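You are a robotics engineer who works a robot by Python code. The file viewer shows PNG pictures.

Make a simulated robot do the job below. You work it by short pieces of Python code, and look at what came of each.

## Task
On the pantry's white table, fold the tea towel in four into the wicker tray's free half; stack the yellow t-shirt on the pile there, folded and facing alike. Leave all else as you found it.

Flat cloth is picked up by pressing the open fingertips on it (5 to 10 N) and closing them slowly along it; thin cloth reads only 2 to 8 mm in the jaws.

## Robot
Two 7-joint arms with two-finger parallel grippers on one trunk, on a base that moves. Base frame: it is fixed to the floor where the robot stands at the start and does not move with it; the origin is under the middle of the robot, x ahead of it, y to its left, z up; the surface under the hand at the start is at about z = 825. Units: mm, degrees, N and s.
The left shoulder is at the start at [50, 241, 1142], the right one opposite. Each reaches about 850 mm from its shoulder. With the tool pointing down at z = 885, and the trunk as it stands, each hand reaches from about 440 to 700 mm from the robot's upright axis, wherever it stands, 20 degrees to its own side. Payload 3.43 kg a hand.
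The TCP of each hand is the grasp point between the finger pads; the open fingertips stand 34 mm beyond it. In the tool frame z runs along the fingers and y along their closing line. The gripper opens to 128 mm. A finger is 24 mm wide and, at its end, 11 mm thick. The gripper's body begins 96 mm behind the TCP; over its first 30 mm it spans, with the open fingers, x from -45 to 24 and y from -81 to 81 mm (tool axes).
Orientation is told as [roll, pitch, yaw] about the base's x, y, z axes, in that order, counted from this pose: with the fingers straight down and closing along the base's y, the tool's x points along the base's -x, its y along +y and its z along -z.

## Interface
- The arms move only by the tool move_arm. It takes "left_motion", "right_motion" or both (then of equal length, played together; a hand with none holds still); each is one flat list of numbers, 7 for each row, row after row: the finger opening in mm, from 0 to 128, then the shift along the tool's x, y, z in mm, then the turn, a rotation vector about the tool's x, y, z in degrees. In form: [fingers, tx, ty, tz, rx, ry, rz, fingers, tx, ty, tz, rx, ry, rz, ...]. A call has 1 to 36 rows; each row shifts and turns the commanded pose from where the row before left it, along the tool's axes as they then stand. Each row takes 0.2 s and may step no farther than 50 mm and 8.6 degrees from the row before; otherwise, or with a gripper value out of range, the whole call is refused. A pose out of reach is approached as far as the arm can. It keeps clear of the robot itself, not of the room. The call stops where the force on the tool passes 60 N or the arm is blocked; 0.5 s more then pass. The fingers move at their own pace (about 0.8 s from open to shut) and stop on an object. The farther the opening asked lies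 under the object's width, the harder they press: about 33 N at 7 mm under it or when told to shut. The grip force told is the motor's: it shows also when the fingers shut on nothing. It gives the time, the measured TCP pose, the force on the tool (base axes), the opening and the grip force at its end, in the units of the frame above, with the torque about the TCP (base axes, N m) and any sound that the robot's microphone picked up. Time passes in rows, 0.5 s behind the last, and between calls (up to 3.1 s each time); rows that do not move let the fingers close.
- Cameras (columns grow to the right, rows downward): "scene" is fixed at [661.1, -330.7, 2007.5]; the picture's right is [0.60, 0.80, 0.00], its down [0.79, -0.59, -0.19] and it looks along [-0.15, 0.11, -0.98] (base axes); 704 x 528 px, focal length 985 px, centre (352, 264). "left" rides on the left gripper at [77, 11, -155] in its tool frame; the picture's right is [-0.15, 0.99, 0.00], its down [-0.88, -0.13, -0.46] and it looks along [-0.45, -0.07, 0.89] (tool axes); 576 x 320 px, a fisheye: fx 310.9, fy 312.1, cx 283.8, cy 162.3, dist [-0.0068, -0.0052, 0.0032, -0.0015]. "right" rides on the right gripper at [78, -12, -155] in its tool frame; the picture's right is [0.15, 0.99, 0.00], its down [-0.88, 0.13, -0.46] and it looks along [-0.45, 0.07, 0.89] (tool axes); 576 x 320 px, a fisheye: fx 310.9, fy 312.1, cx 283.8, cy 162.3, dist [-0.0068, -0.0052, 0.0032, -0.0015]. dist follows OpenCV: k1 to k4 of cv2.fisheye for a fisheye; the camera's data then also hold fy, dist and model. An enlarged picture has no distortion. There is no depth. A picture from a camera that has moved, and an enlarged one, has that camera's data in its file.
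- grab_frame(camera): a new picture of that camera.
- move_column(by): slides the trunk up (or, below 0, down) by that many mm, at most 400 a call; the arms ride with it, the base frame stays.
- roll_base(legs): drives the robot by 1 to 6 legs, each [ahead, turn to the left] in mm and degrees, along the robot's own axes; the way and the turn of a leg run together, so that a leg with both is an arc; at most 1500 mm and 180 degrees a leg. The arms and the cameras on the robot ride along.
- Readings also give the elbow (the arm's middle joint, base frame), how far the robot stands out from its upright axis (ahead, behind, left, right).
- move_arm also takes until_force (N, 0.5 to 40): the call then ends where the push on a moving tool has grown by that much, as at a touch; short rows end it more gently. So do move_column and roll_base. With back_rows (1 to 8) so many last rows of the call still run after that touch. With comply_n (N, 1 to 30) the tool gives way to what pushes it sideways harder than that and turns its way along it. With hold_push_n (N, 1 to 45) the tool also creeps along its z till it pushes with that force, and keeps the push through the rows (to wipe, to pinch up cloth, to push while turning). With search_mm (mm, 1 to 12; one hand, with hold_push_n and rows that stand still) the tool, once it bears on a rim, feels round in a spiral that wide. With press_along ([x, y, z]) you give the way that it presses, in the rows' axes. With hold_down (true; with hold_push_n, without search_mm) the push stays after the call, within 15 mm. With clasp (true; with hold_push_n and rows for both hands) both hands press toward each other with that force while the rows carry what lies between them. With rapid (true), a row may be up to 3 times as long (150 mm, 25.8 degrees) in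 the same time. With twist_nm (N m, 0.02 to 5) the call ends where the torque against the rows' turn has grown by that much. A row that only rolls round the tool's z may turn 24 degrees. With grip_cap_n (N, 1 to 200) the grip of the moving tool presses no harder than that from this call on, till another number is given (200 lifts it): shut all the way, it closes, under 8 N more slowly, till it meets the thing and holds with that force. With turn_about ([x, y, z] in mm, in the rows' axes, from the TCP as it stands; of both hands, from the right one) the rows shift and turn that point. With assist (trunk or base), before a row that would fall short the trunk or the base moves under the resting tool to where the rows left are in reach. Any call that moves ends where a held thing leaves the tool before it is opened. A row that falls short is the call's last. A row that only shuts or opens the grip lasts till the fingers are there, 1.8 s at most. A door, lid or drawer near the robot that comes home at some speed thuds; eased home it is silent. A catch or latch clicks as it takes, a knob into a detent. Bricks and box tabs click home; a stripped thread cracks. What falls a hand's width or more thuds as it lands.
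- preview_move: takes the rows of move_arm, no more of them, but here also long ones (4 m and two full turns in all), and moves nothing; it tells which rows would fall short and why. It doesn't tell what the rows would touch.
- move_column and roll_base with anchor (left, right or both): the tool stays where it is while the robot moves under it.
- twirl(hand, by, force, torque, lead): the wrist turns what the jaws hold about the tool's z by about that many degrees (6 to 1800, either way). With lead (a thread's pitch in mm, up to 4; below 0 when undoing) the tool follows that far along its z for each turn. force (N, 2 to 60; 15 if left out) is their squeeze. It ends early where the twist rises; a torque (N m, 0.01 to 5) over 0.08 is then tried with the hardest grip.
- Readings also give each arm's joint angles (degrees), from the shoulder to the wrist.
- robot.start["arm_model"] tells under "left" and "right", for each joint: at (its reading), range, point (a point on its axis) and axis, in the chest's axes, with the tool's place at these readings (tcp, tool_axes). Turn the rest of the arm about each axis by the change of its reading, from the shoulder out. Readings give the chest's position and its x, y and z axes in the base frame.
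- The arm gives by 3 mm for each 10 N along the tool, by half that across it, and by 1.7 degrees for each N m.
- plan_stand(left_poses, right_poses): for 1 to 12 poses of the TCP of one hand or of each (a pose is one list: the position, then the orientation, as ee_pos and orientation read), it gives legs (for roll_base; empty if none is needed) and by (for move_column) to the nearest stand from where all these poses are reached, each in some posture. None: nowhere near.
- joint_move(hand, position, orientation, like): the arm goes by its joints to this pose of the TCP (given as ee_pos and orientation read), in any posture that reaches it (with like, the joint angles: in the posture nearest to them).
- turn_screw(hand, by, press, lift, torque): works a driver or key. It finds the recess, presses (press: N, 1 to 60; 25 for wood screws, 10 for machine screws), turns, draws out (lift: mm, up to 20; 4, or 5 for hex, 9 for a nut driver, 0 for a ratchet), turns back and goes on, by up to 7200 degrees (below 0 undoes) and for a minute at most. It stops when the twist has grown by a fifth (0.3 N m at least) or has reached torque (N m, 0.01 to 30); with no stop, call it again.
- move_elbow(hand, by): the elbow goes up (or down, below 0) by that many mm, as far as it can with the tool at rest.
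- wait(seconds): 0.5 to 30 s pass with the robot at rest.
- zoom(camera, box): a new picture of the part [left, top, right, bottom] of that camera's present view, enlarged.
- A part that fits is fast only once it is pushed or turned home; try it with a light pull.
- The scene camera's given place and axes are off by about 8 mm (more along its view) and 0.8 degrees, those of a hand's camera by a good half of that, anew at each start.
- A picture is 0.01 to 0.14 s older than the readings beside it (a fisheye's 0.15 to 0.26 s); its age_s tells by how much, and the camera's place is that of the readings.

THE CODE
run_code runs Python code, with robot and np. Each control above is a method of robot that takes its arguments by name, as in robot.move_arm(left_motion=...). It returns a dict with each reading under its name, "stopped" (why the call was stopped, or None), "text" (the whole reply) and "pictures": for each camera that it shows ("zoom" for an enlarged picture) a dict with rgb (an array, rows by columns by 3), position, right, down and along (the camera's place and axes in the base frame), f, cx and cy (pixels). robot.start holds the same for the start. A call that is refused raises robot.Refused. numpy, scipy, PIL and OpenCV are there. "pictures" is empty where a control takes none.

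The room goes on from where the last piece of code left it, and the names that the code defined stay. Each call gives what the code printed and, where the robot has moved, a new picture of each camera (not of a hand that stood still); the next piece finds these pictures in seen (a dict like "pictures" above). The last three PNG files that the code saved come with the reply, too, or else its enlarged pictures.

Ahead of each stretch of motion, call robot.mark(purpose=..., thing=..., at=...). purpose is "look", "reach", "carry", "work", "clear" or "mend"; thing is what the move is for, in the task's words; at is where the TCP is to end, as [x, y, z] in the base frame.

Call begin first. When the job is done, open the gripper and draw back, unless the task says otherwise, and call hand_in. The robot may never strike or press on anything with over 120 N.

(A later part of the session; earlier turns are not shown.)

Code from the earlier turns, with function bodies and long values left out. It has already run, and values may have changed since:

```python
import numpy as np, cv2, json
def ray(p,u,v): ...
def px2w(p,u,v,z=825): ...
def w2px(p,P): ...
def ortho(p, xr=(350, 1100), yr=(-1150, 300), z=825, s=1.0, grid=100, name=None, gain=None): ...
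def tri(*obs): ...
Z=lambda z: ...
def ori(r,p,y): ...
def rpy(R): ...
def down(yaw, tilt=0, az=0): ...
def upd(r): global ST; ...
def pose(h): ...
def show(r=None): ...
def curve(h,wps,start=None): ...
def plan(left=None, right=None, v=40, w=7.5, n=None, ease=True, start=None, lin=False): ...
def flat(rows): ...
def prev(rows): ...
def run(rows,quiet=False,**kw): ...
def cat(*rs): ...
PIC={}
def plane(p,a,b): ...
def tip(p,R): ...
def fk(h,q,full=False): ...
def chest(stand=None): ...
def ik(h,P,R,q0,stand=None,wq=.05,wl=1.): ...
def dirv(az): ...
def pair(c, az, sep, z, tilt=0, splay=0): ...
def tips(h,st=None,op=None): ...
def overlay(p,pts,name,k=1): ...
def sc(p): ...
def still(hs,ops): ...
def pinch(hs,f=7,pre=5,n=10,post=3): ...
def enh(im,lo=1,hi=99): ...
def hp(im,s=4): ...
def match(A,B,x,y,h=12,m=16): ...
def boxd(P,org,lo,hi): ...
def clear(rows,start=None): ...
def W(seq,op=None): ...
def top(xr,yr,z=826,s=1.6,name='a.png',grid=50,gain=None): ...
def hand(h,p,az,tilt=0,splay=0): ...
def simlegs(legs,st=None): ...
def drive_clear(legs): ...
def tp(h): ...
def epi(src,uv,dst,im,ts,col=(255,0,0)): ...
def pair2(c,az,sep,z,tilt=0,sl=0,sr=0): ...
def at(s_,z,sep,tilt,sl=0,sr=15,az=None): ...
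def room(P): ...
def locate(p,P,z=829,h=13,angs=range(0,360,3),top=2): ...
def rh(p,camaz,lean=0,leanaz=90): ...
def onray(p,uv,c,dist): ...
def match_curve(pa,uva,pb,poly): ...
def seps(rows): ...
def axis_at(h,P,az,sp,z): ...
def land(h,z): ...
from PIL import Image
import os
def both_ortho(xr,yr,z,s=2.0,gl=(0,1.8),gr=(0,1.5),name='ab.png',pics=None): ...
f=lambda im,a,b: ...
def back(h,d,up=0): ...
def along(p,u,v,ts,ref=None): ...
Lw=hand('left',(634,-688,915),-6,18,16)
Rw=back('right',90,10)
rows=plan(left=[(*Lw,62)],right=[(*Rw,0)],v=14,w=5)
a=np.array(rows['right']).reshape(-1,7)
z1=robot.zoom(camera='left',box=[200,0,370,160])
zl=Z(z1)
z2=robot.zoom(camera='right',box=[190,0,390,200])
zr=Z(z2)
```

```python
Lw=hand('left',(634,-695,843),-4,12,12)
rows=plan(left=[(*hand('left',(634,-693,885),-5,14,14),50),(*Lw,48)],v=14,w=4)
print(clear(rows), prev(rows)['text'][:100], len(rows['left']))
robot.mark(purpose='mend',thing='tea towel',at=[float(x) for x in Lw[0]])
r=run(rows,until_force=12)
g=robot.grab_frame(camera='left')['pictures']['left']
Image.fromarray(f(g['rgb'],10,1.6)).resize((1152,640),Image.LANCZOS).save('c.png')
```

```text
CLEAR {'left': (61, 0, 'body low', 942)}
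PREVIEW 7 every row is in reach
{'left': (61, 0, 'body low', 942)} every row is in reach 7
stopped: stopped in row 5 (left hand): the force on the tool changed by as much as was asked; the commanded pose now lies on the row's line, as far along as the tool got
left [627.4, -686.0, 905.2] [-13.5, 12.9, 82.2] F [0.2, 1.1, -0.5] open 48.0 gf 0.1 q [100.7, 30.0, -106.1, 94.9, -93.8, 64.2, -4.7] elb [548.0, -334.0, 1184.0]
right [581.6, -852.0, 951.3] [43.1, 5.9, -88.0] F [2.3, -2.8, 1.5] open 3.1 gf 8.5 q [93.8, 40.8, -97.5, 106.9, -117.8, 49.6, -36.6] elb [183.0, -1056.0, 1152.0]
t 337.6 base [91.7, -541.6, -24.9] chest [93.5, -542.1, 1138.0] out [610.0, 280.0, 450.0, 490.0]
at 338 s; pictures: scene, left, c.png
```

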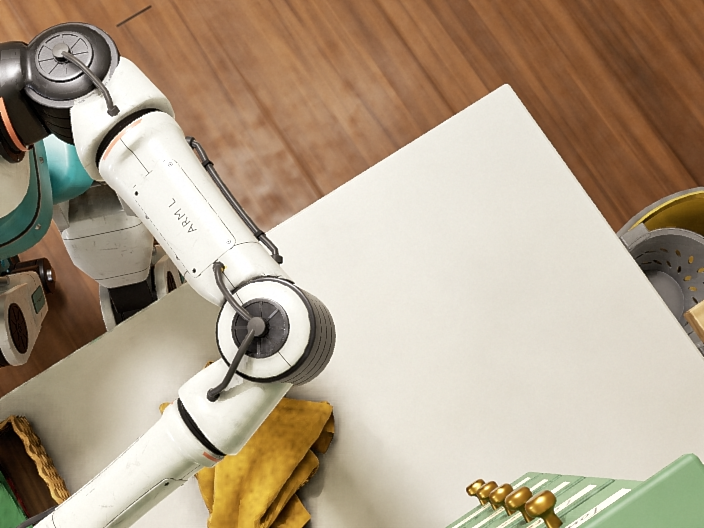

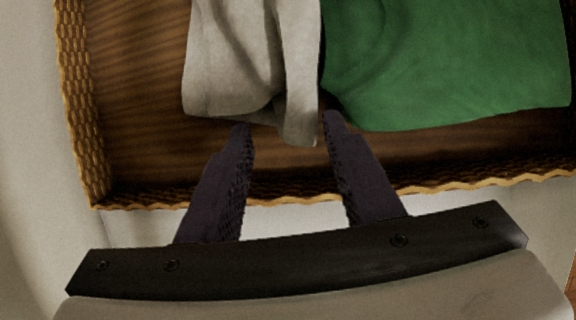

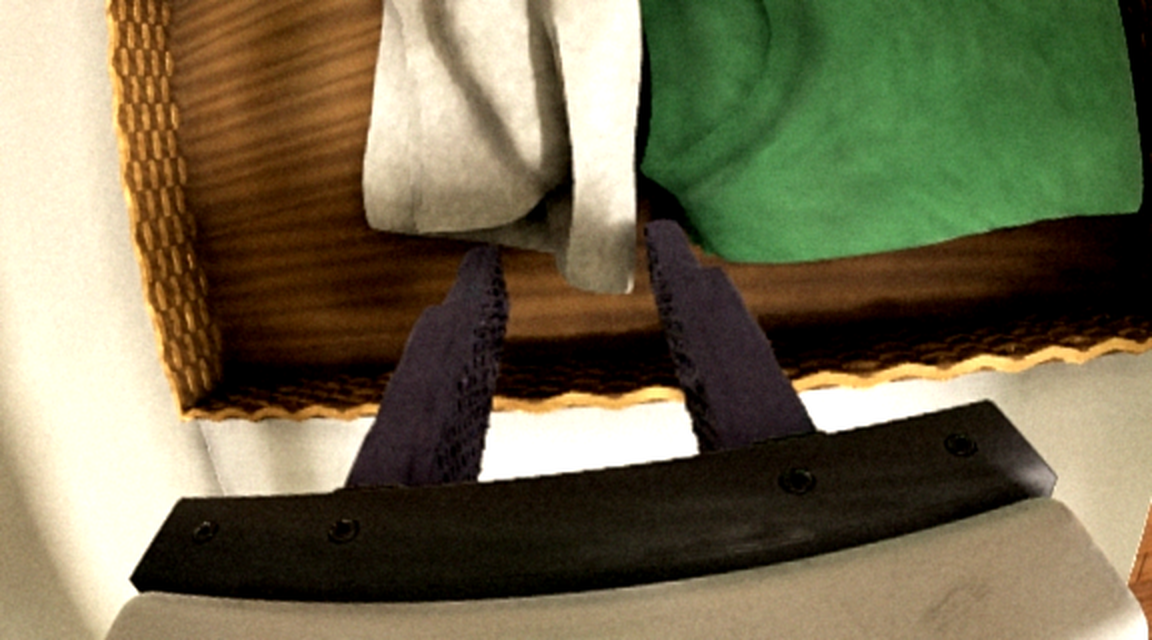

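```python
PL,RL=pose('left'); PR,RR=pose('right')
cl=PL+RL.apply([77,11,-155]); cr=PR+RR.apply([78,-12,-155]); print(cl,cr,np.linalg.norm(cl-cr))
print('left cam in right tool frame',RR.inv().apply(cl-PR)); print('right cam in left tool',RL.inv().apply(cr-PL))
print(r['text'])
print(tri((PIC['m1L'],325,86),(seen['left'],315,146)), tp('left'))
z=robot.zoom(camera='scene',box=[0,300,300,528]); b=Z(z)['rgb']; Image.fromarray(b).save('a.png')
```

```text
[ 575.25599892 -721.23144659 1066.80058268] [ 464.66932154 -789.24651009 1063.73760909] 129.86471377822653
left cam in right tool frame [142.0894373   68.00888488 -75.27568594]
right cam in left tool [ 156.63077332  113.55170491 -157.63280185]
time: 337.6
left_ee_pos: [627.4, -686.0, 905.2]
left_orientation: [-13.5, 12.9, 82.2]
left_wrist_force: [0.2, 1.1, -0.5]
left_wrist_torque: [-0.28, -0.15, -0.03]
left_opening: 48.0
left_finger_force: 0.1
left_joint angles: [100.7, 30.0, -106.1, 94.9, -93.8, 64.2, -4.7]
left_elbow: [548.0, -334.0, 1184.0]
right_ee_pos: [581.6, -852.0, 951.3]
right_orientation: [43.1, 5.9, -88.0]
right_wrist_force: [2.3, -2.8, 1.5]
right_wrist_torque: [0.55, 0.4, 0.17]
right_opening: 3.1
right_finger_force: 8.5
right_joint angles: [93.8, 40.8, -97.5, 106.9, -117.8, 49.6, -36.6]
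right_elbow: [183.0, -1056.0, 1152.0]
left joints allow a turn about the tool's z of: [160.0, -180.0]
trunk travel left (down, up): [-310.0, 91.0]
robot x, y, heading: [91.7, -541.6, -24.9]
stands out: [610.0, 280.0, 450.0, 490.0]
chest position: [93.5, -542.1, 1138.0]
chest axes: [[0.907, -0.4211, 0.0002], [0.4211, 0.907, -0.0001], [-0.0002, 0.0002, 1.0]]
stopped in row 5 (left hand): the force on the tool changed by as much as was asked; the commanded pose now lies on the row's line, as far along as the tool got
(array([ 615.7, -684.4,  875.5]), [0.9, 0.9]) [ 634.26202019 -694.3896834   872.9738322 ]
at 338 s; pictures: a.png
```

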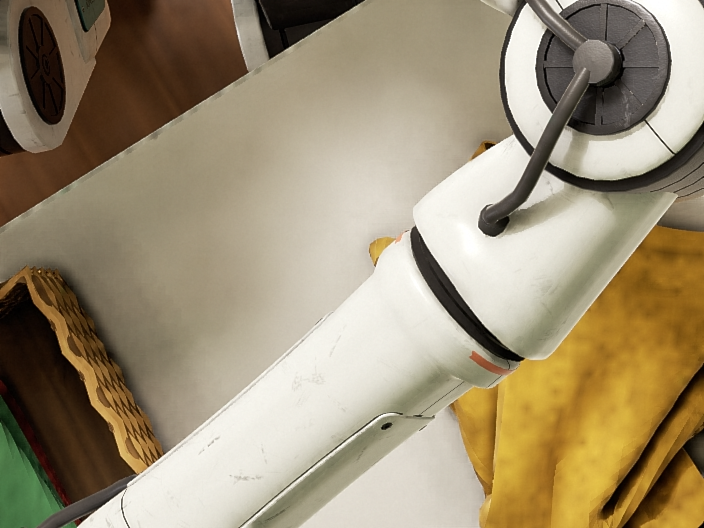

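```python
zl1=zl
z1=robot.zoom(camera='left',box=[230,40,390,190]); zl=Z(z1)
Image.fromarray(np.hstack([f(zl1['rgb'],10,1.5),f(zl['rgb'],10,1.8)])).save('c.png')
print(zl['position'],zl1['position'])
```

```text
[ 575.3 -721.9 1067.4] [ 558.8 -703.1 1105.6]
at 338 s; pictures: c.png
```

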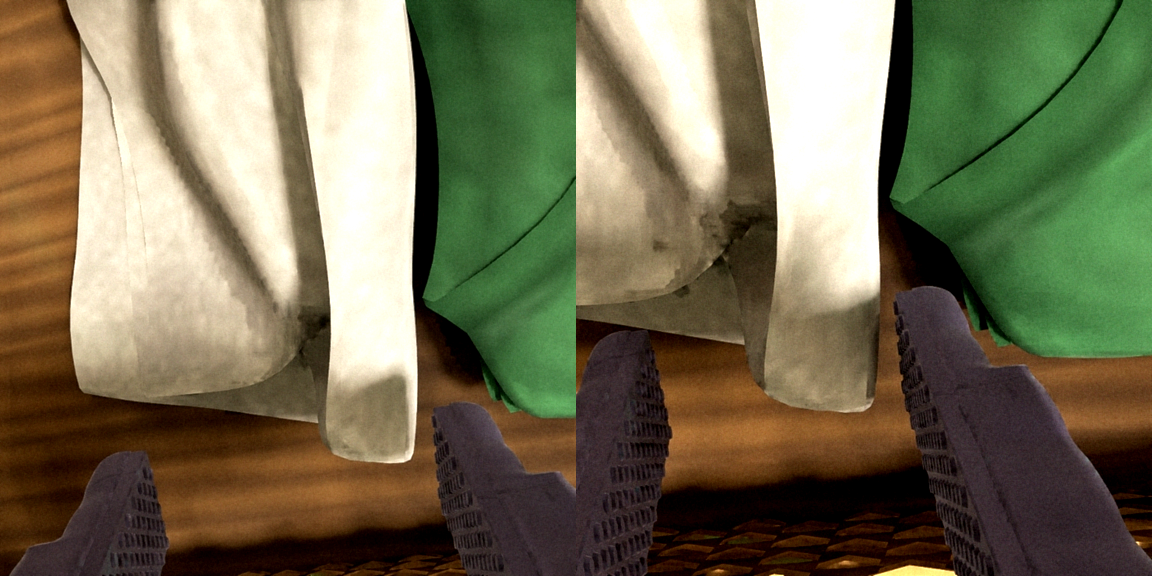

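```python
print('near corner',tri((zl1,411,459),(zl,871-576,407)))
print('far corner',tri((zl1,335,457),(zl,766-576,394)))
print('pile peak',tri((zl1,423,300),(zl,891-576,200)))
print('pile corner',tri((zl1,513,412),(zl,1002-576,346)))
print('bottom layer',tri((zl1,319,421),(zl,745-576,344)))
print(tips('left'))
```

```text
near corner (array([ 614.5, -685.8,  877.3]), [0.1, 0.1])
far corner (array([ 639.1, -689.5,  861.7]), [0.3, 0.3])
pile peak (array([ 603.4, -722.6,  877.3]), [0.0, 0.0])
pile corner (array([ 589.2, -691.3,  866.6]), [0.1, 0.1])
bottom layer (array([ 643.6, -699.9,  854.5]), [0.2, 0.2])
[[ 659.1402182  -684.7287223   875.75611436]
 [ 655.96525164 -707.90654345  881.11411715]
 [ 666.64016256 -708.79018696  883.61720545]
 [ 669.81512912 -685.6123658   878.25920266]
 [ 612.55878874 -680.87282336  864.83354724]
 [ 609.38382218 -704.05064451  870.19155003]
 [ 598.70891126 -703.16700101  867.68846173]
 [ 601.88387782 -679.98917985  862.33045895]]
at 338 s; pictures: none, as the robot has not moved
```

```python
PIC['m3L']=seen['left']
ims=[]
for z in (845,860,875):
    row=[]
    for p in (PIC['m1L'],PIC['m3L']):
        ortho(p,(400,640),(-790,-650),z=z,s=2.0,grid=50,name='_a.png',gain=(0,2.6)); row.append(np.array(Image.open('_a.png')))
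    ims.append(np.vstack(row))
ims.append(np.vstack([ims[0][:1]*0]*ims[0].shape[0])[:,:4])
os.remove('_a.png'); Image.fromarray(np.hstack(ims)).save('ab.png')
print(PIC['m1L']['position'],PIC['m3L']['position'], list(PIC.keys()))
```

```text
[ 470.5 -699.3 1063.6] [ 575.3 -721.9 1067.4] ['look1', 'scene1', 'r2', 'l2', 'shirt_r2', 'p1r', 'p1l', 'r3', 'r4', 'l4', 'r5', 'l5', 'l6', 'r6', 'zs', 'zr', 'zl', 'zlA', 'zlB', 'g1', 'c2a', 'c2s', 'zA', 'zB', 'hang2', 'm1L', 'm1R', 'm3L']
at 338 s; pictures: ab.png
```

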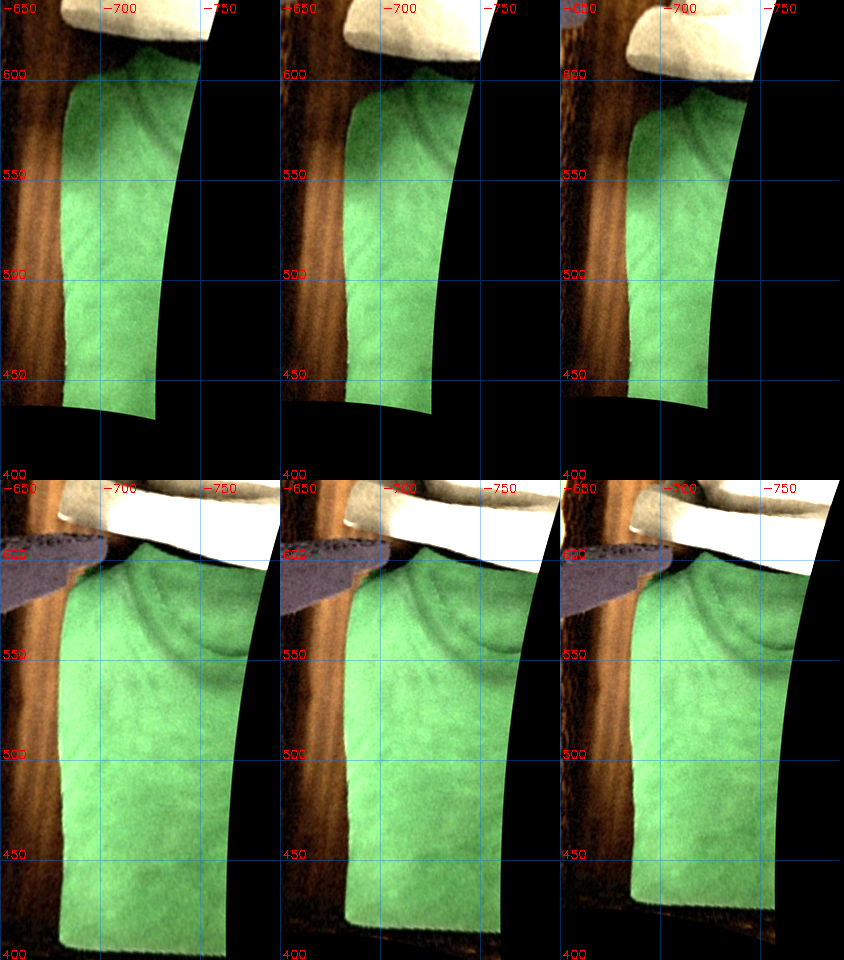

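```python
Lw=hand('left',(650,-695,843),-4,8,12)
rows=plan(left=[(*hand('left',(649,-694,871),-4,10,12),42),(*Lw,42)],v=9,w=4)
print(clear(rows), prev(rows)['text'][:100], len(rows['left']))
robot.mark(purpose='mend',thing='tea towel',at=[float(x) for x in Lw[0]])
r=run(rows,until_force=10)
g=robot.grab_frame(camera='left')['pictures']['left']
Image.fromarray(f(g['rgb'],10,1.6)).resize((1152,640),Image.LANCZOS).save('c.png')
if r['stopped'] is None:
    r=run(still(['left'],[30,20,0,0,0]))
```

```text
CLEAR {'left': (29, 5, 'body low', 948)}
PREVIEW 7 every row is in reach
{'left': (29, 5, 'body low', 948)} every row is in reach 7
stopped: None
left [646.1, -687.2, 876.0] [-8.8, 12.0, 84.0] F [1.2, 0.5, -0.5] open 41.7 gf 0.0 q [96.3, 27.7, -105.5, 85.3, -89.3, 64.4, -12.0] elb [550.0, -348.0, 1164.0]
right [581.8, -852.0, 951.1] [43.1, 6.0, -87.9] F [2.1, -2.9, 1.5] open 3.1 gf 8.5 q [93.8, 40.8, -97.5, 106.9, -117.8, 49.6, -36.6] elb [183.0, -1056.0, 1152.0]
t 340.0 base [91.7, -541.6, -24.9] chest [93.6, -542.2, 1138.1] out [610.0, 280.0, 440.0, 490.0]
stopped: None
left [646.0, -687.1, 876.2] [-8.8, 12.0, 84.0] F [1.2, 0.3, -0.4] open 3.1 gf 7.0 q [96.3, 27.8, -105.4, 85.4, -89.3, 64.3, -12.0] elb [550.0, -348.0, 1164.0]
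right [581.8, -852.0, 951.1] [43.1, 5.9, -88.0] F [2.2, -2.8, 1.3] open 3.1 gf 8.0 q [93.8, 40.8, -97.5, 106.9, -117.8, 49.6, -36.6] elb [183.0, -1056.0, 1152.0]
t 346.6 base [91.7, -541.6, -24.9] chest [93.6, -542.2, 1138.1] out [610.0, 280.0, 440.0, 490.0]
at 347 s; pictures: scene, left, c.png
```

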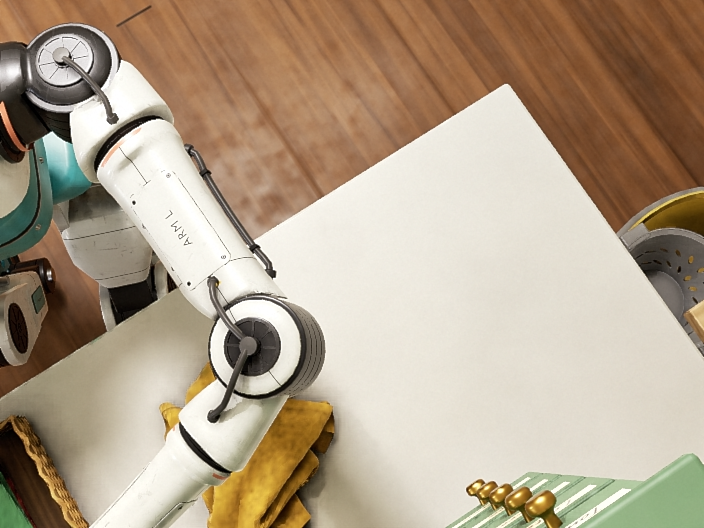

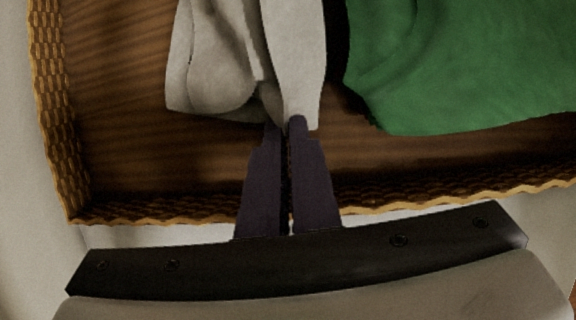

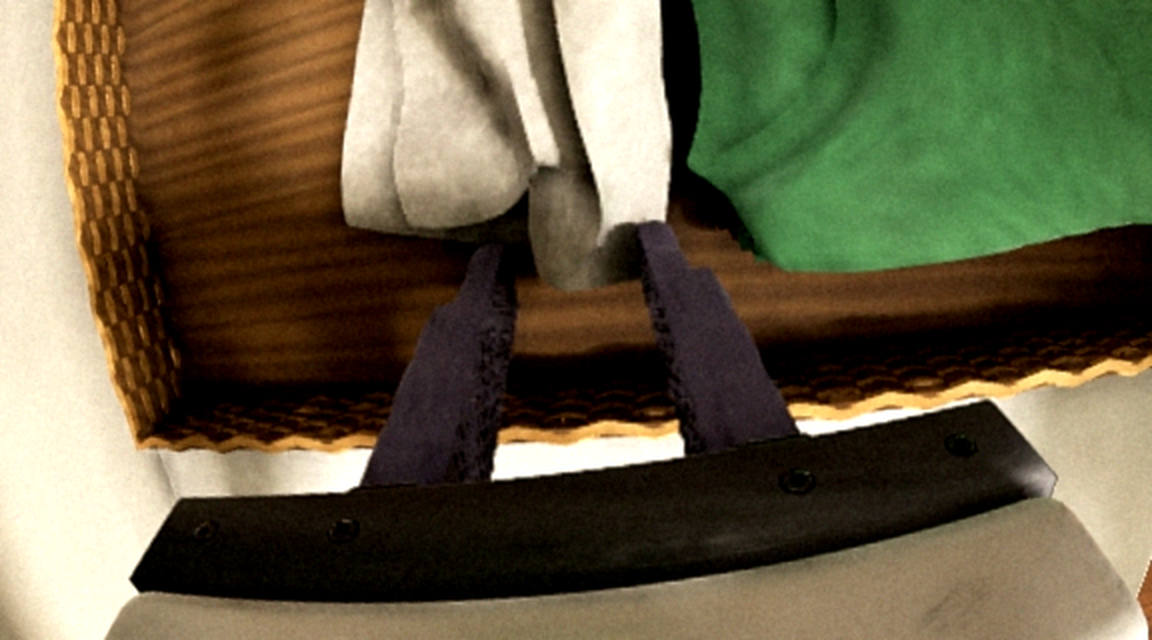

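```python
z1=robot.zoom(camera='left',box=[160,0,360,200]); zl=Z(z1)
z2=robot.zoom(camera='right',box=[190,0,390,200]); zr=Z(z2)
Image.fromarray(np.hstack([f(zl['rgb'],10,1.6),f(zr['rgb'],30,1.5)])).resize((1536,768),Image.LANCZOS).save('c.png')
print(tp('left'),tp('right'),np.linalg.norm(tp('left')-tp('right')))
```

```text
[ 650.44281071 -694.59122182  843.33447051] [ 604.92809717 -848.63891566  926.4059879 ] 180.84014523149375
at 347 s; pictures: c.png
```

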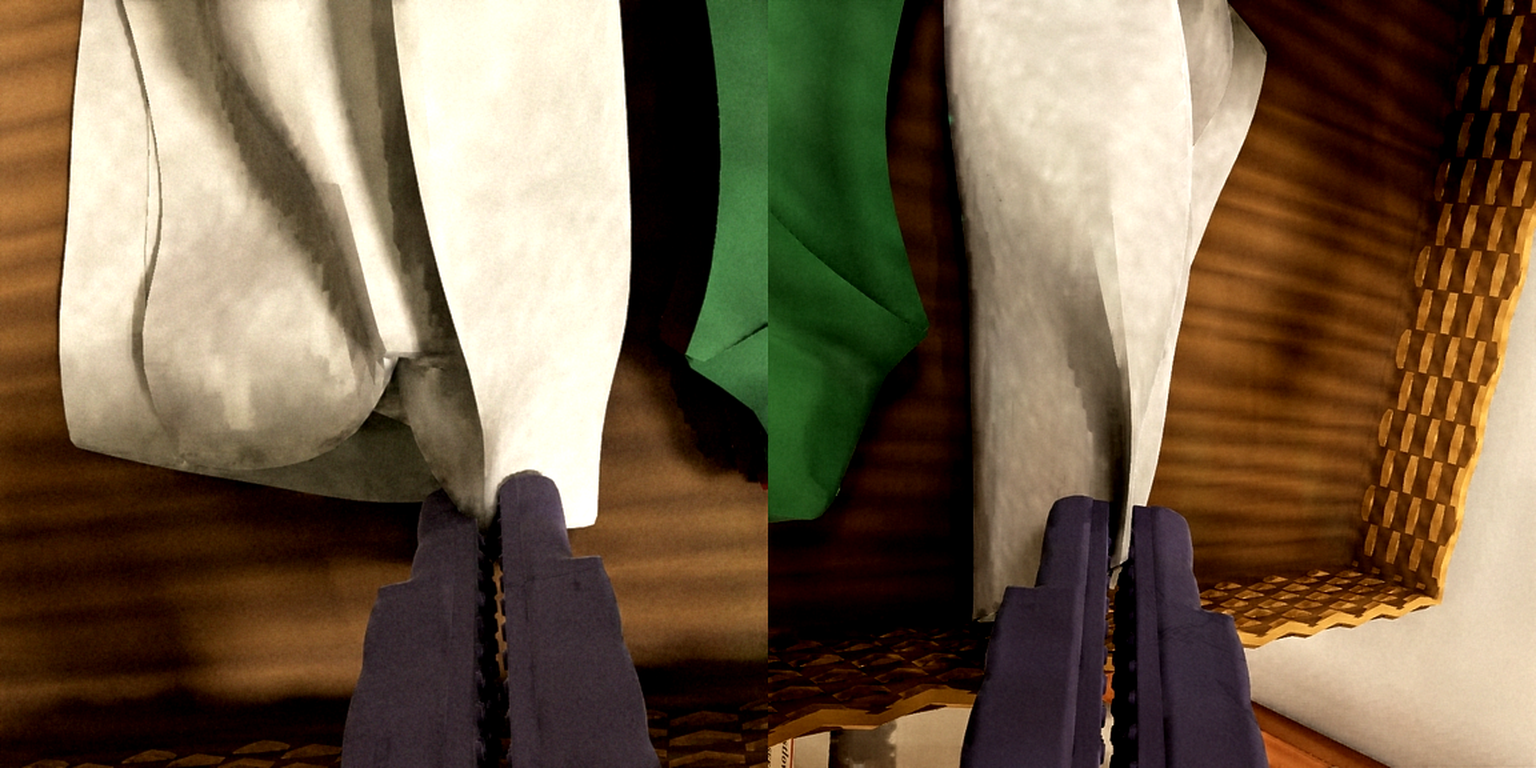

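```python
sep=168
s1={'left':hand('left',(660,-688,915),-6,32,10),'right':hand('right',(632,-850,948),-5,48,8)}
seq=[s1,pair((712,-768),-4,sep,988,68,8),pair((802,-770),-3.5,sep,992,82,8)]
rows=plan(**W(seq,0),v=16,w=5)
print(clear(rows)); print(prev(rows)['text'][:400]); print(seps(rows))
```

```text
CLEAR {'left': (39, 0, 'body low', 926), 'right': (40, 18, 'body low', 926)}
{'left': (39, 0, 'body low', 926), 'right': (40, 18, 'body low', 926)}
PREVIEW 19 every row is in reach
every row is in reach
[183. 179. 176. 174. 172. 171. 170. 170. 170. 170. 171. 171. 171. 171.
 172. 172. 172. 171. 171.]
at 347 s; pictures: scene
```

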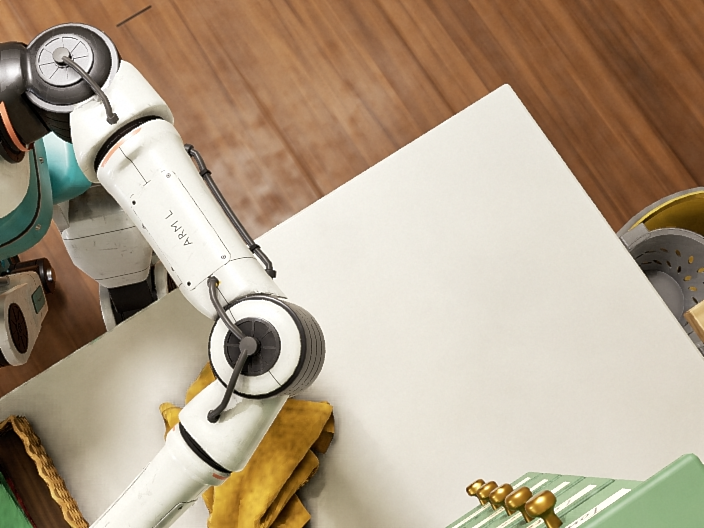

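```python
robot.mark(purpose='mend',thing='tea towel',at=[float(x) for x in seq[-1]['left'][0]])
r=run(rows)
gl=robot.grab_frame(camera='left')['pictures']['left']; gr=robot.grab_frame(camera='right')['pictures']['right']
Image.fromarray(np.vstack([f(gl['rgb'],10,1.8),f(gr['rgb'],10,1.4)])).resize((1152,1280),Image.LANCZOS).save('c.png')
```

```text
stopped: None
left [774.9, -679.6, 995.2] [-81.7, 1.2, 78.4] F [-4.1, 0.3, -7.5] open 2.7 gf 7.2 q [107.3, 17.5, -133.9, 97.2, -163.9, 77.6, 39.4] elb [538.0, -395.0, 1214.0]
right [762.9, -857.0, 997.1] [81.8, 1.3, -85.5] F [-0.5, -5.2, 2.8] open 3.1 gf 8.4 q [56.8, 15.9, -54.1, 73.5, -163.2, 24.0, -54.5] elb [244.0, -954.0, 982.0]
t 350.9 base [91.7, -541.6, -24.9] chest [93.6, -542.1, 1137.7] out [780.0, 280.0, 390.0, 380.0]
at 352 s; pictures: scene, right, left, c.png
```

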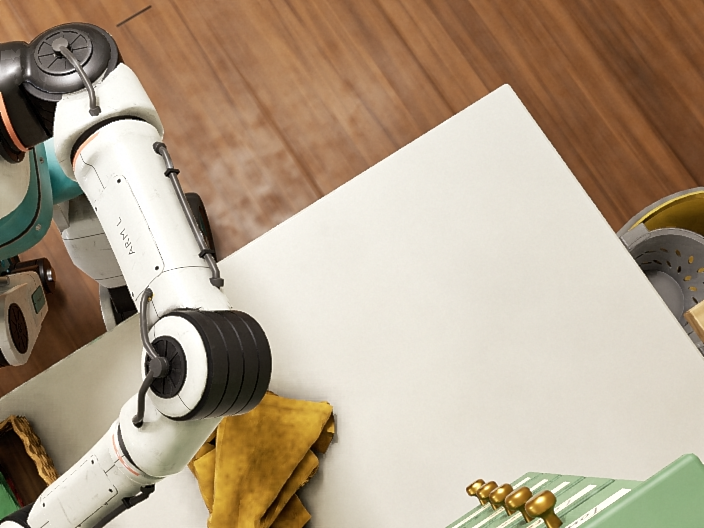

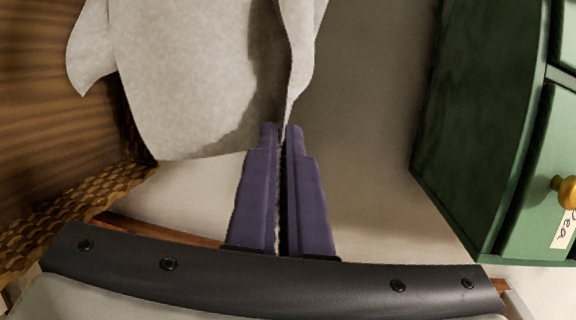

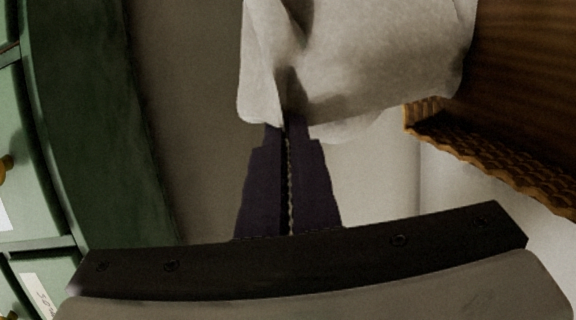

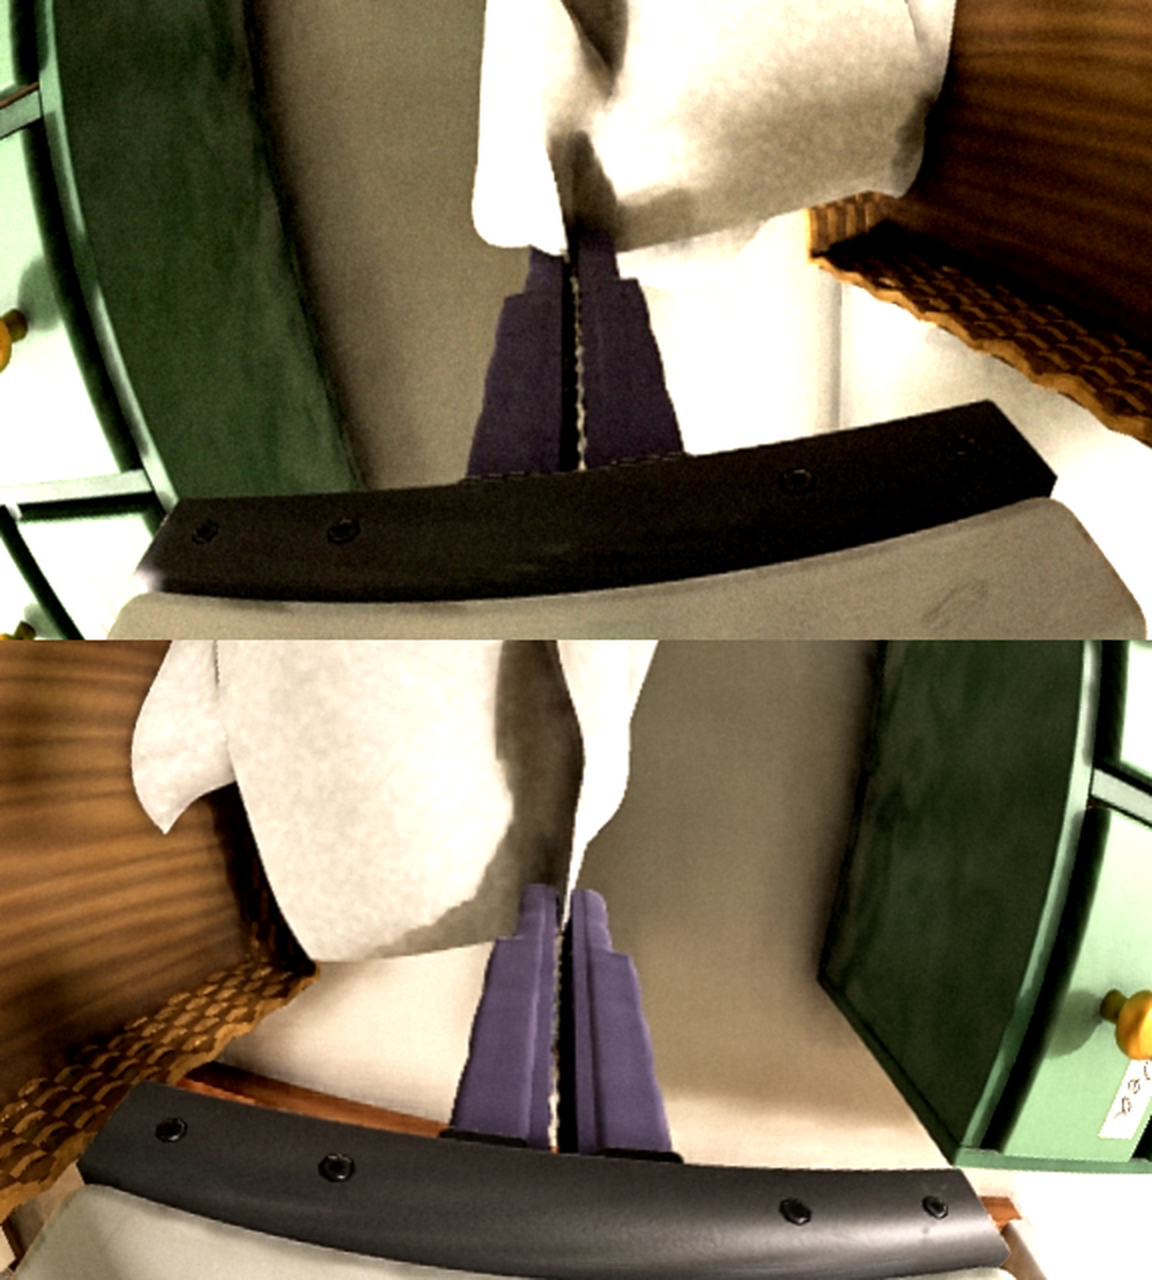

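```python
z1=robot.zoom(camera='left',box=[220,0,500,180]); zl=Z(z1)
z2=robot.zoom(camera='right',box=[50,0,340,190]); zr=Z(z2)
Image.fromarray(np.hstack([f(zl['rgb'],10,1.5),f(zr['rgb'],30,1.4)])).resize((1536,768),Image.LANCZOS).save('c.png')
print('inner corner'); along(seen['right'],83,95,range(200,320,15),tp('left'))
print('outer corner'); along(seen['right'],157,160,range(200,320,15),tp('right'))
print('left corner'); along(seen['left'],455,95,range(200,320,15),tp('left'))
```

```text
inner corner
   200 [ 744. -830.  875.] 195.0
   215 [ 755. -833.  864.] 200.0
   230 [ 766. -836.  854.] 206.0
   245 [ 776. -839.  844.] 213.0
   260 [ 787. -842.  834.] 221.0
   275 [ 798. -844.  824.] 230.0
   290 [ 808. -847.  814.] 239.0
   305 [ 819. -850.  803.] 249.0
outer corner
   200 [ 762. -871.  919.] 83.0
   215 [ 774. -877.  912.] 86.0
   230 [ 786. -883.  905.] 92.0
   245 [ 798. -889.  898.] 100.0
   260 [ 810. -894.  892.] 109.0
   275 [ 822. -900.  885.] 120.0
   290 [ 834. -906.  878.] 131.0
   305 [ 846. -912.  871.] 143.0
left corner
   200 [ 765. -704.  887.] 113.0
   215 [ 777. -702.  878.] 117.0
   230 [ 789. -700.  869.] 124.0
   245 [ 801. -699.  860.] 131.0
   260 [ 813. -697.  851.] 140.0
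   275 [ 824. -696.  842.] 150.0
   290 [ 836. -694.  833.] 160.0
   305 [ 848. -693.  824.] 172.0
at 352 s; pictures: c.png
```

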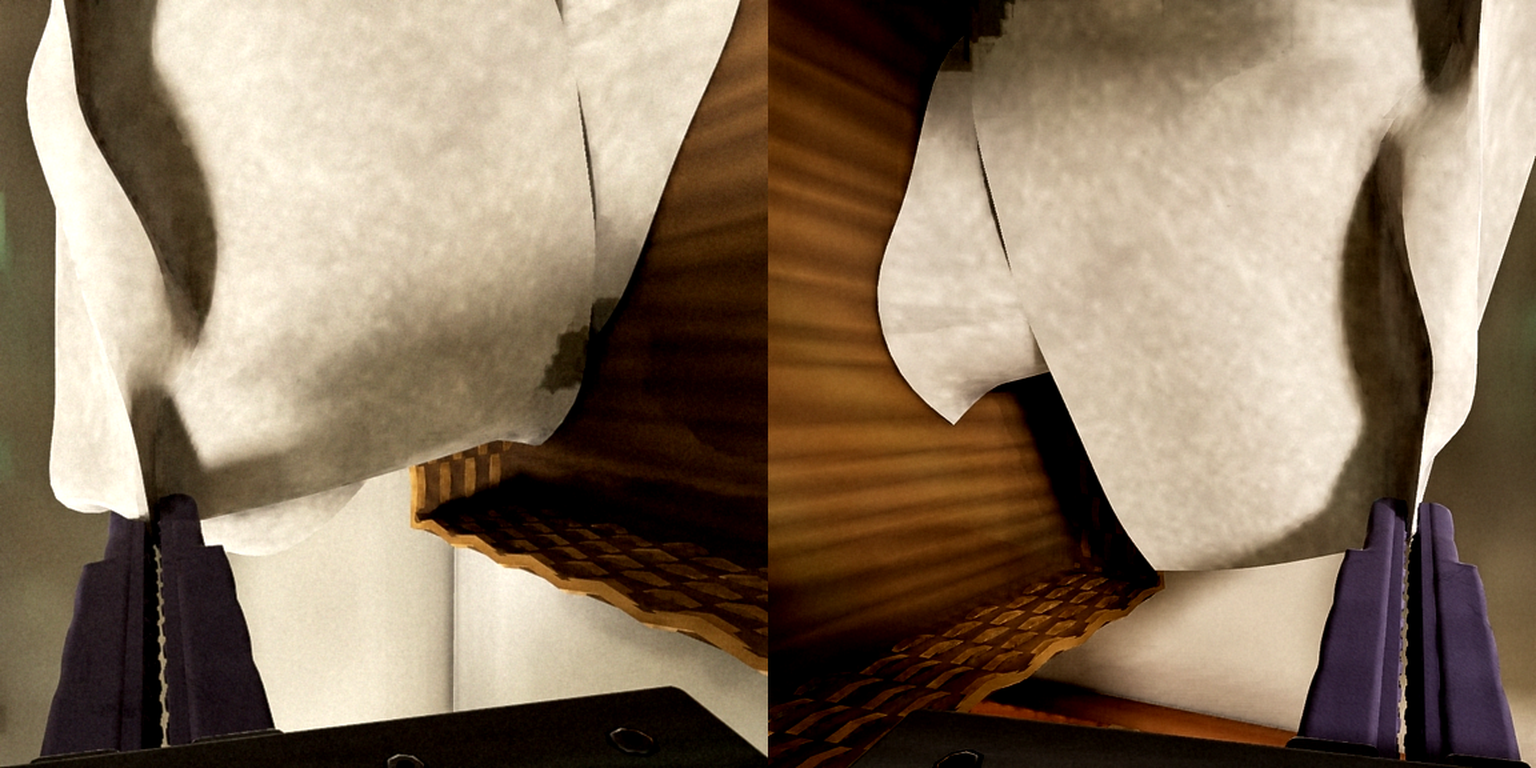

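```python
def slope_pair(PL,az,ang,L,tiltL,splayL,tiltR,splayR,deep=0):
    # left tip PL, ridge runs to the right (az-90) and down by ang
    u=np.r_[dirv(az-90)[:2]*np.cos(np.radians(ang)),-np.sin(np.radians(ang))]
    n=np.r_[-dirv(az-90)[:2]*np.sin(np.radians(ang)),-np.cos(np.radians(ang))]
    return {'left':hand('left',PL,az,tiltL,splayL),'right':hand('right',np.array(PL)+u*L+n*deep,az,tiltR,splayR)}
print(dirv(0))
for PLx,az in [((590,-440,1110),-10),((600,-450,1100),-15),((610,-470,1100),-20)]:
    seq=[pair((715,-765),-4,sep,1010,72,8),pair((625,-715),-8,sep,1062,50,8),slope_pair(PLx,az,0,sep,30,8,30,8),slope_pair(PLx,az,22,sep,25,0,20,30),slope_pair(PLx,az,45,sep,20,-8,10,52)]
    rows=plan(**W(seq,0),v=26,w=6)
    print(PLx,clear(rows)); print(prev(rows)['text'][:400])
```

```text
[1. 0. 0.]
CLEAR {'left': (42, 0, 'body low', 930), 'right': (41, 0, 'body low', 931)}
(590, -440, 1110) {'left': (42, 0, 'body low', 930), 'right': (41, 0, 'body low', 931)}
PREVIEW 26 every row is in reach
every row is in reach
CLEAR {'left': (42, 0, 'body low', 930), 'right': (41, 0, 'body low', 931)}
(600, -450, 1100) {'left': (42, 0, 'body low', 930), 'right': (41, 0, 'body low', 931)}
PREVIEW 26 every row is in reach
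every row is in reach
CLEAR {'left': (42, 0, 'body low', 930), 'right': (41, 0, 'body low', 931)}
(610, -470, 1100) {'left': (42, 0, 'body low', 930), 'right': (41, 0, 'body low', 931)}
PREVIEW 25 every row is in reach
every row is in reach
at 352 s; pictures: scene
```

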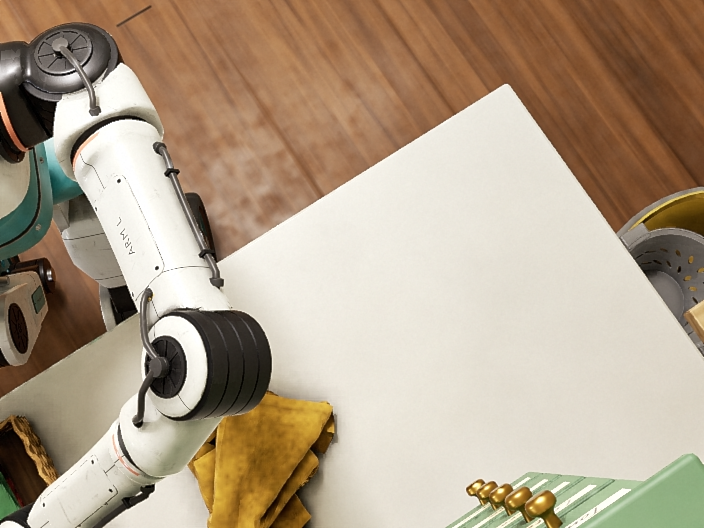

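```python
PLx=(590,-410,1115); azx=-10
seq=[pair((715,-765),-4,sep,1010,72,8),pair((625,-715),-8,sep,1065,50,8),slope_pair((592,-500,1110),azx,6,sep,34,6,32,14),slope_pair(PLx,azx,20,sep,28,0,24,28)]
rows=plan(**W(seq,0),v=24,w=5)
print(clear(rows)); t=prev(rows)['text']; print(t[:300]); print(seps(rows))
print(w2px(sc(seen['scene']),np.array([570,-530,1000])),w2px(sc(seen['scene']),np.array([570,-480,880])))
if 'every row' in t:
    robot.mark(purpose='mend',thing='tea towel',at=[float(x) for x in seq[-1]['left'][0]])
    r=run(rows)
```

```text
CLEAR {'left': (41, 0, 'body low', 930), 'right': (41, 0, 'body low', 931)}
{'left': (41, 0, 'body low', 930), 'right': (41, 0, 'body low', 931)}
PREVIEW 21 every row is in reach
every row is in reach
[172. 172. 171. 171. 171. 171. 171. 171. 171. 171. 171. 172. 172. 172.
 172. 172. 171. 171. 172. 173. 174.]
[145.19916196 492.56203329] [203.91229992 460.83751539]
stopped: None
left [572.8, -407.9, 1144.5] [-28.3, 0.0, 80.1] F [-1.6, 0.3, -3.9] open 2.7 gf 6.8 q [148.2, 70.6, -105.7, 126.1, -78.2, 100.8, -22.5] elb [423.0, -114.0, 1237.0]
right [548.5, -578.0, 1083.4] [27.0, 25.2, -87.7] F [1.5, -4.0, 1.8] open 3.1 gf 8.5 q [84.1, 0.2, -58.2, 94.5, -108.3, 88.2, -23.5] elb [325.0, -898.0, 1116.0]
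t 357.0 base [91.7, -541.6, -24.9] chest [93.7, -542.2, 1137.4] out [470.0, 280.0, 590.0, 300.0]
at 357 s; pictures: scene, right, left
```

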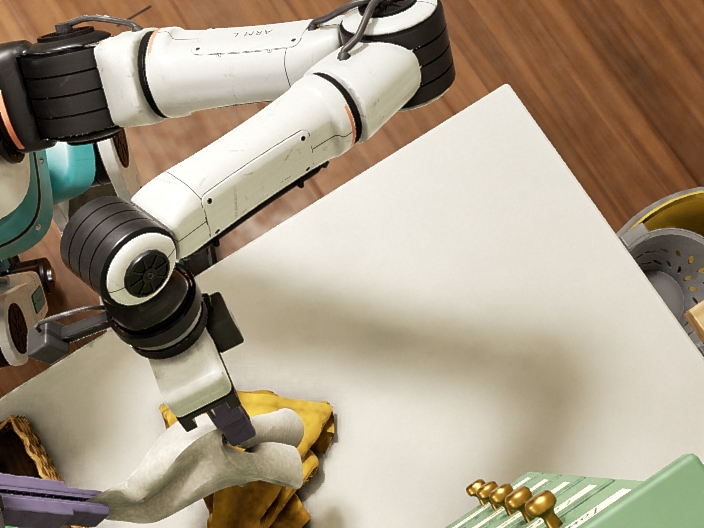

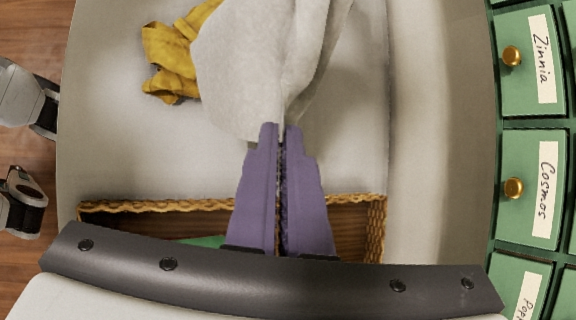

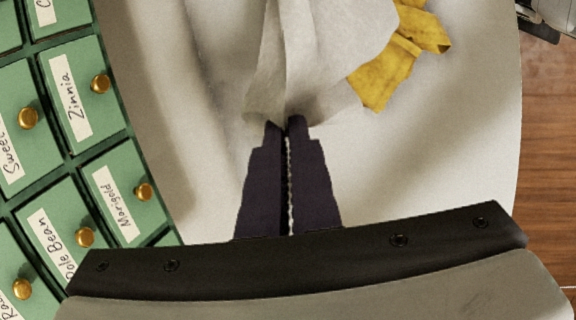

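```python
z=robot.zoom(camera='scene',box=[70,370,330,528]); zs=Z(z); Image.fromarray(f(zs['rgb'],40,1.4)).resize((int(zs['rgb'].shape[1]*1.6),int(zs['rgb'].shape[0]*1.6)),Image.LANCZOS).save('a.png')
z1=robot.zoom(camera='left',box=[220,0,420,160]); zl=Z(z1)
z2=robot.zoom(camera='right',box=[170,0,370,170]); zr=Z(z2)
Image.fromarray(np.hstack([f(zl['rgb'],50,1.9),f(zr['rgb'],50,1.7)])).resize((1536,768),Image.LANCZOS).save('c.png')
```

```text
at 358 s; pictures: a.png, c.png
```

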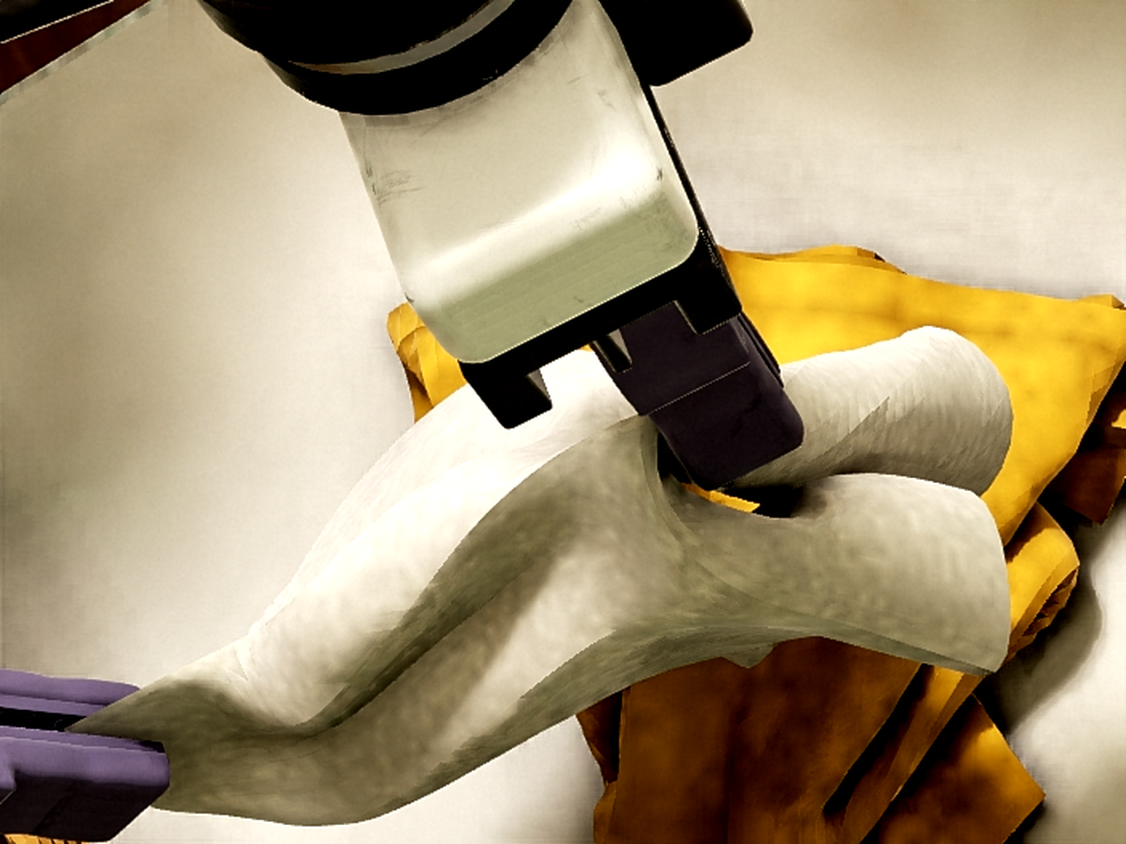

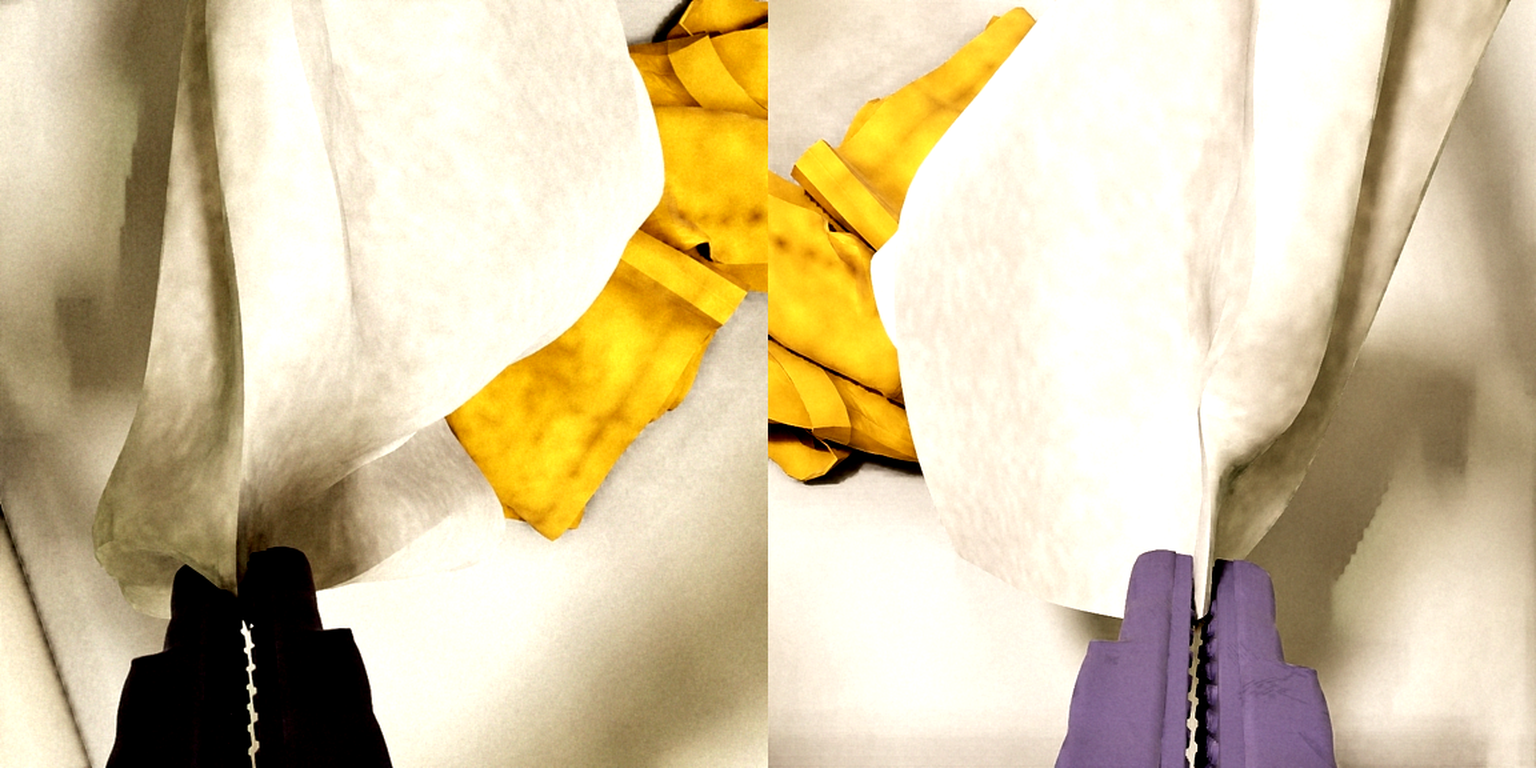

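```python
PLx=(590,-400,1125)
seq=[slope_pair(PLx,azx,38,sep,22,-5,14,46),slope_pair(PLx,azx,55,sep,18,-10,6,64)]
rows=plan(**W(seq,0),v=14,w=4)
print(clear(rows)); t=prev(rows)['text']; print(t[:300]); print(seps(rows))
if 'every row' in t:
    robot.mark(purpose='mend',thing='tea towel',at=[float(x) for x in seq[-1]['right'][0]])
    r=run(rows)
    z=robot.zoom(camera='scene',box=[100,350,360,528]); zs=Z(z); Image.fromarray(f(zs['rgb'],40,1.3)).resize((int(zs['rgb'].shape[1]*1.6),int(zs['rgb'].shape[0]*1.6)),Image.LANCZOS).save('a.png')
```

```text
CLEAR {'left': (98, 11, 'body low', 1189), 'right': (95, 8, 'body low', 1003)}
{'left': (98, 11, 'body low', 1189), 'right': (95, 8, 'body low', 1003)}
PREVIEW 12 every row is in reach
every row is in reach
[172. 173. 174. 175. 176. 176. 176. 176. 176. 177. 177. 178.]
stopped: None
left [578.8, -404.0, 1157.4] [-18.1, -9.4, 83.3] F [-3.5, 0.5, -3.6] open 2.7 gf 7.4 q [145.8, 59.4, -107.6, 114.1, -73.0, 109.7, -23.9] elb [442.0, -155.0, 1279.0]
right [565.8, -524.9, 1002.6] [13.3, 63.4, -88.2] F [-1.3, -1.5, 3.1] open 3.1 gf 8.0 q [56.2, -1.2, -49.7, 82.6, -93.6, 67.7, -46.8] elb [286.0, -874.0, 977.0]
t 360.9 base [91.7, -541.6, -24.9] chest [93.6, -542.2, 1138.6] out [520.0, 280.0, 570.0, 300.0]
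at 362 s; pictures: scene, right, left, a.png
```

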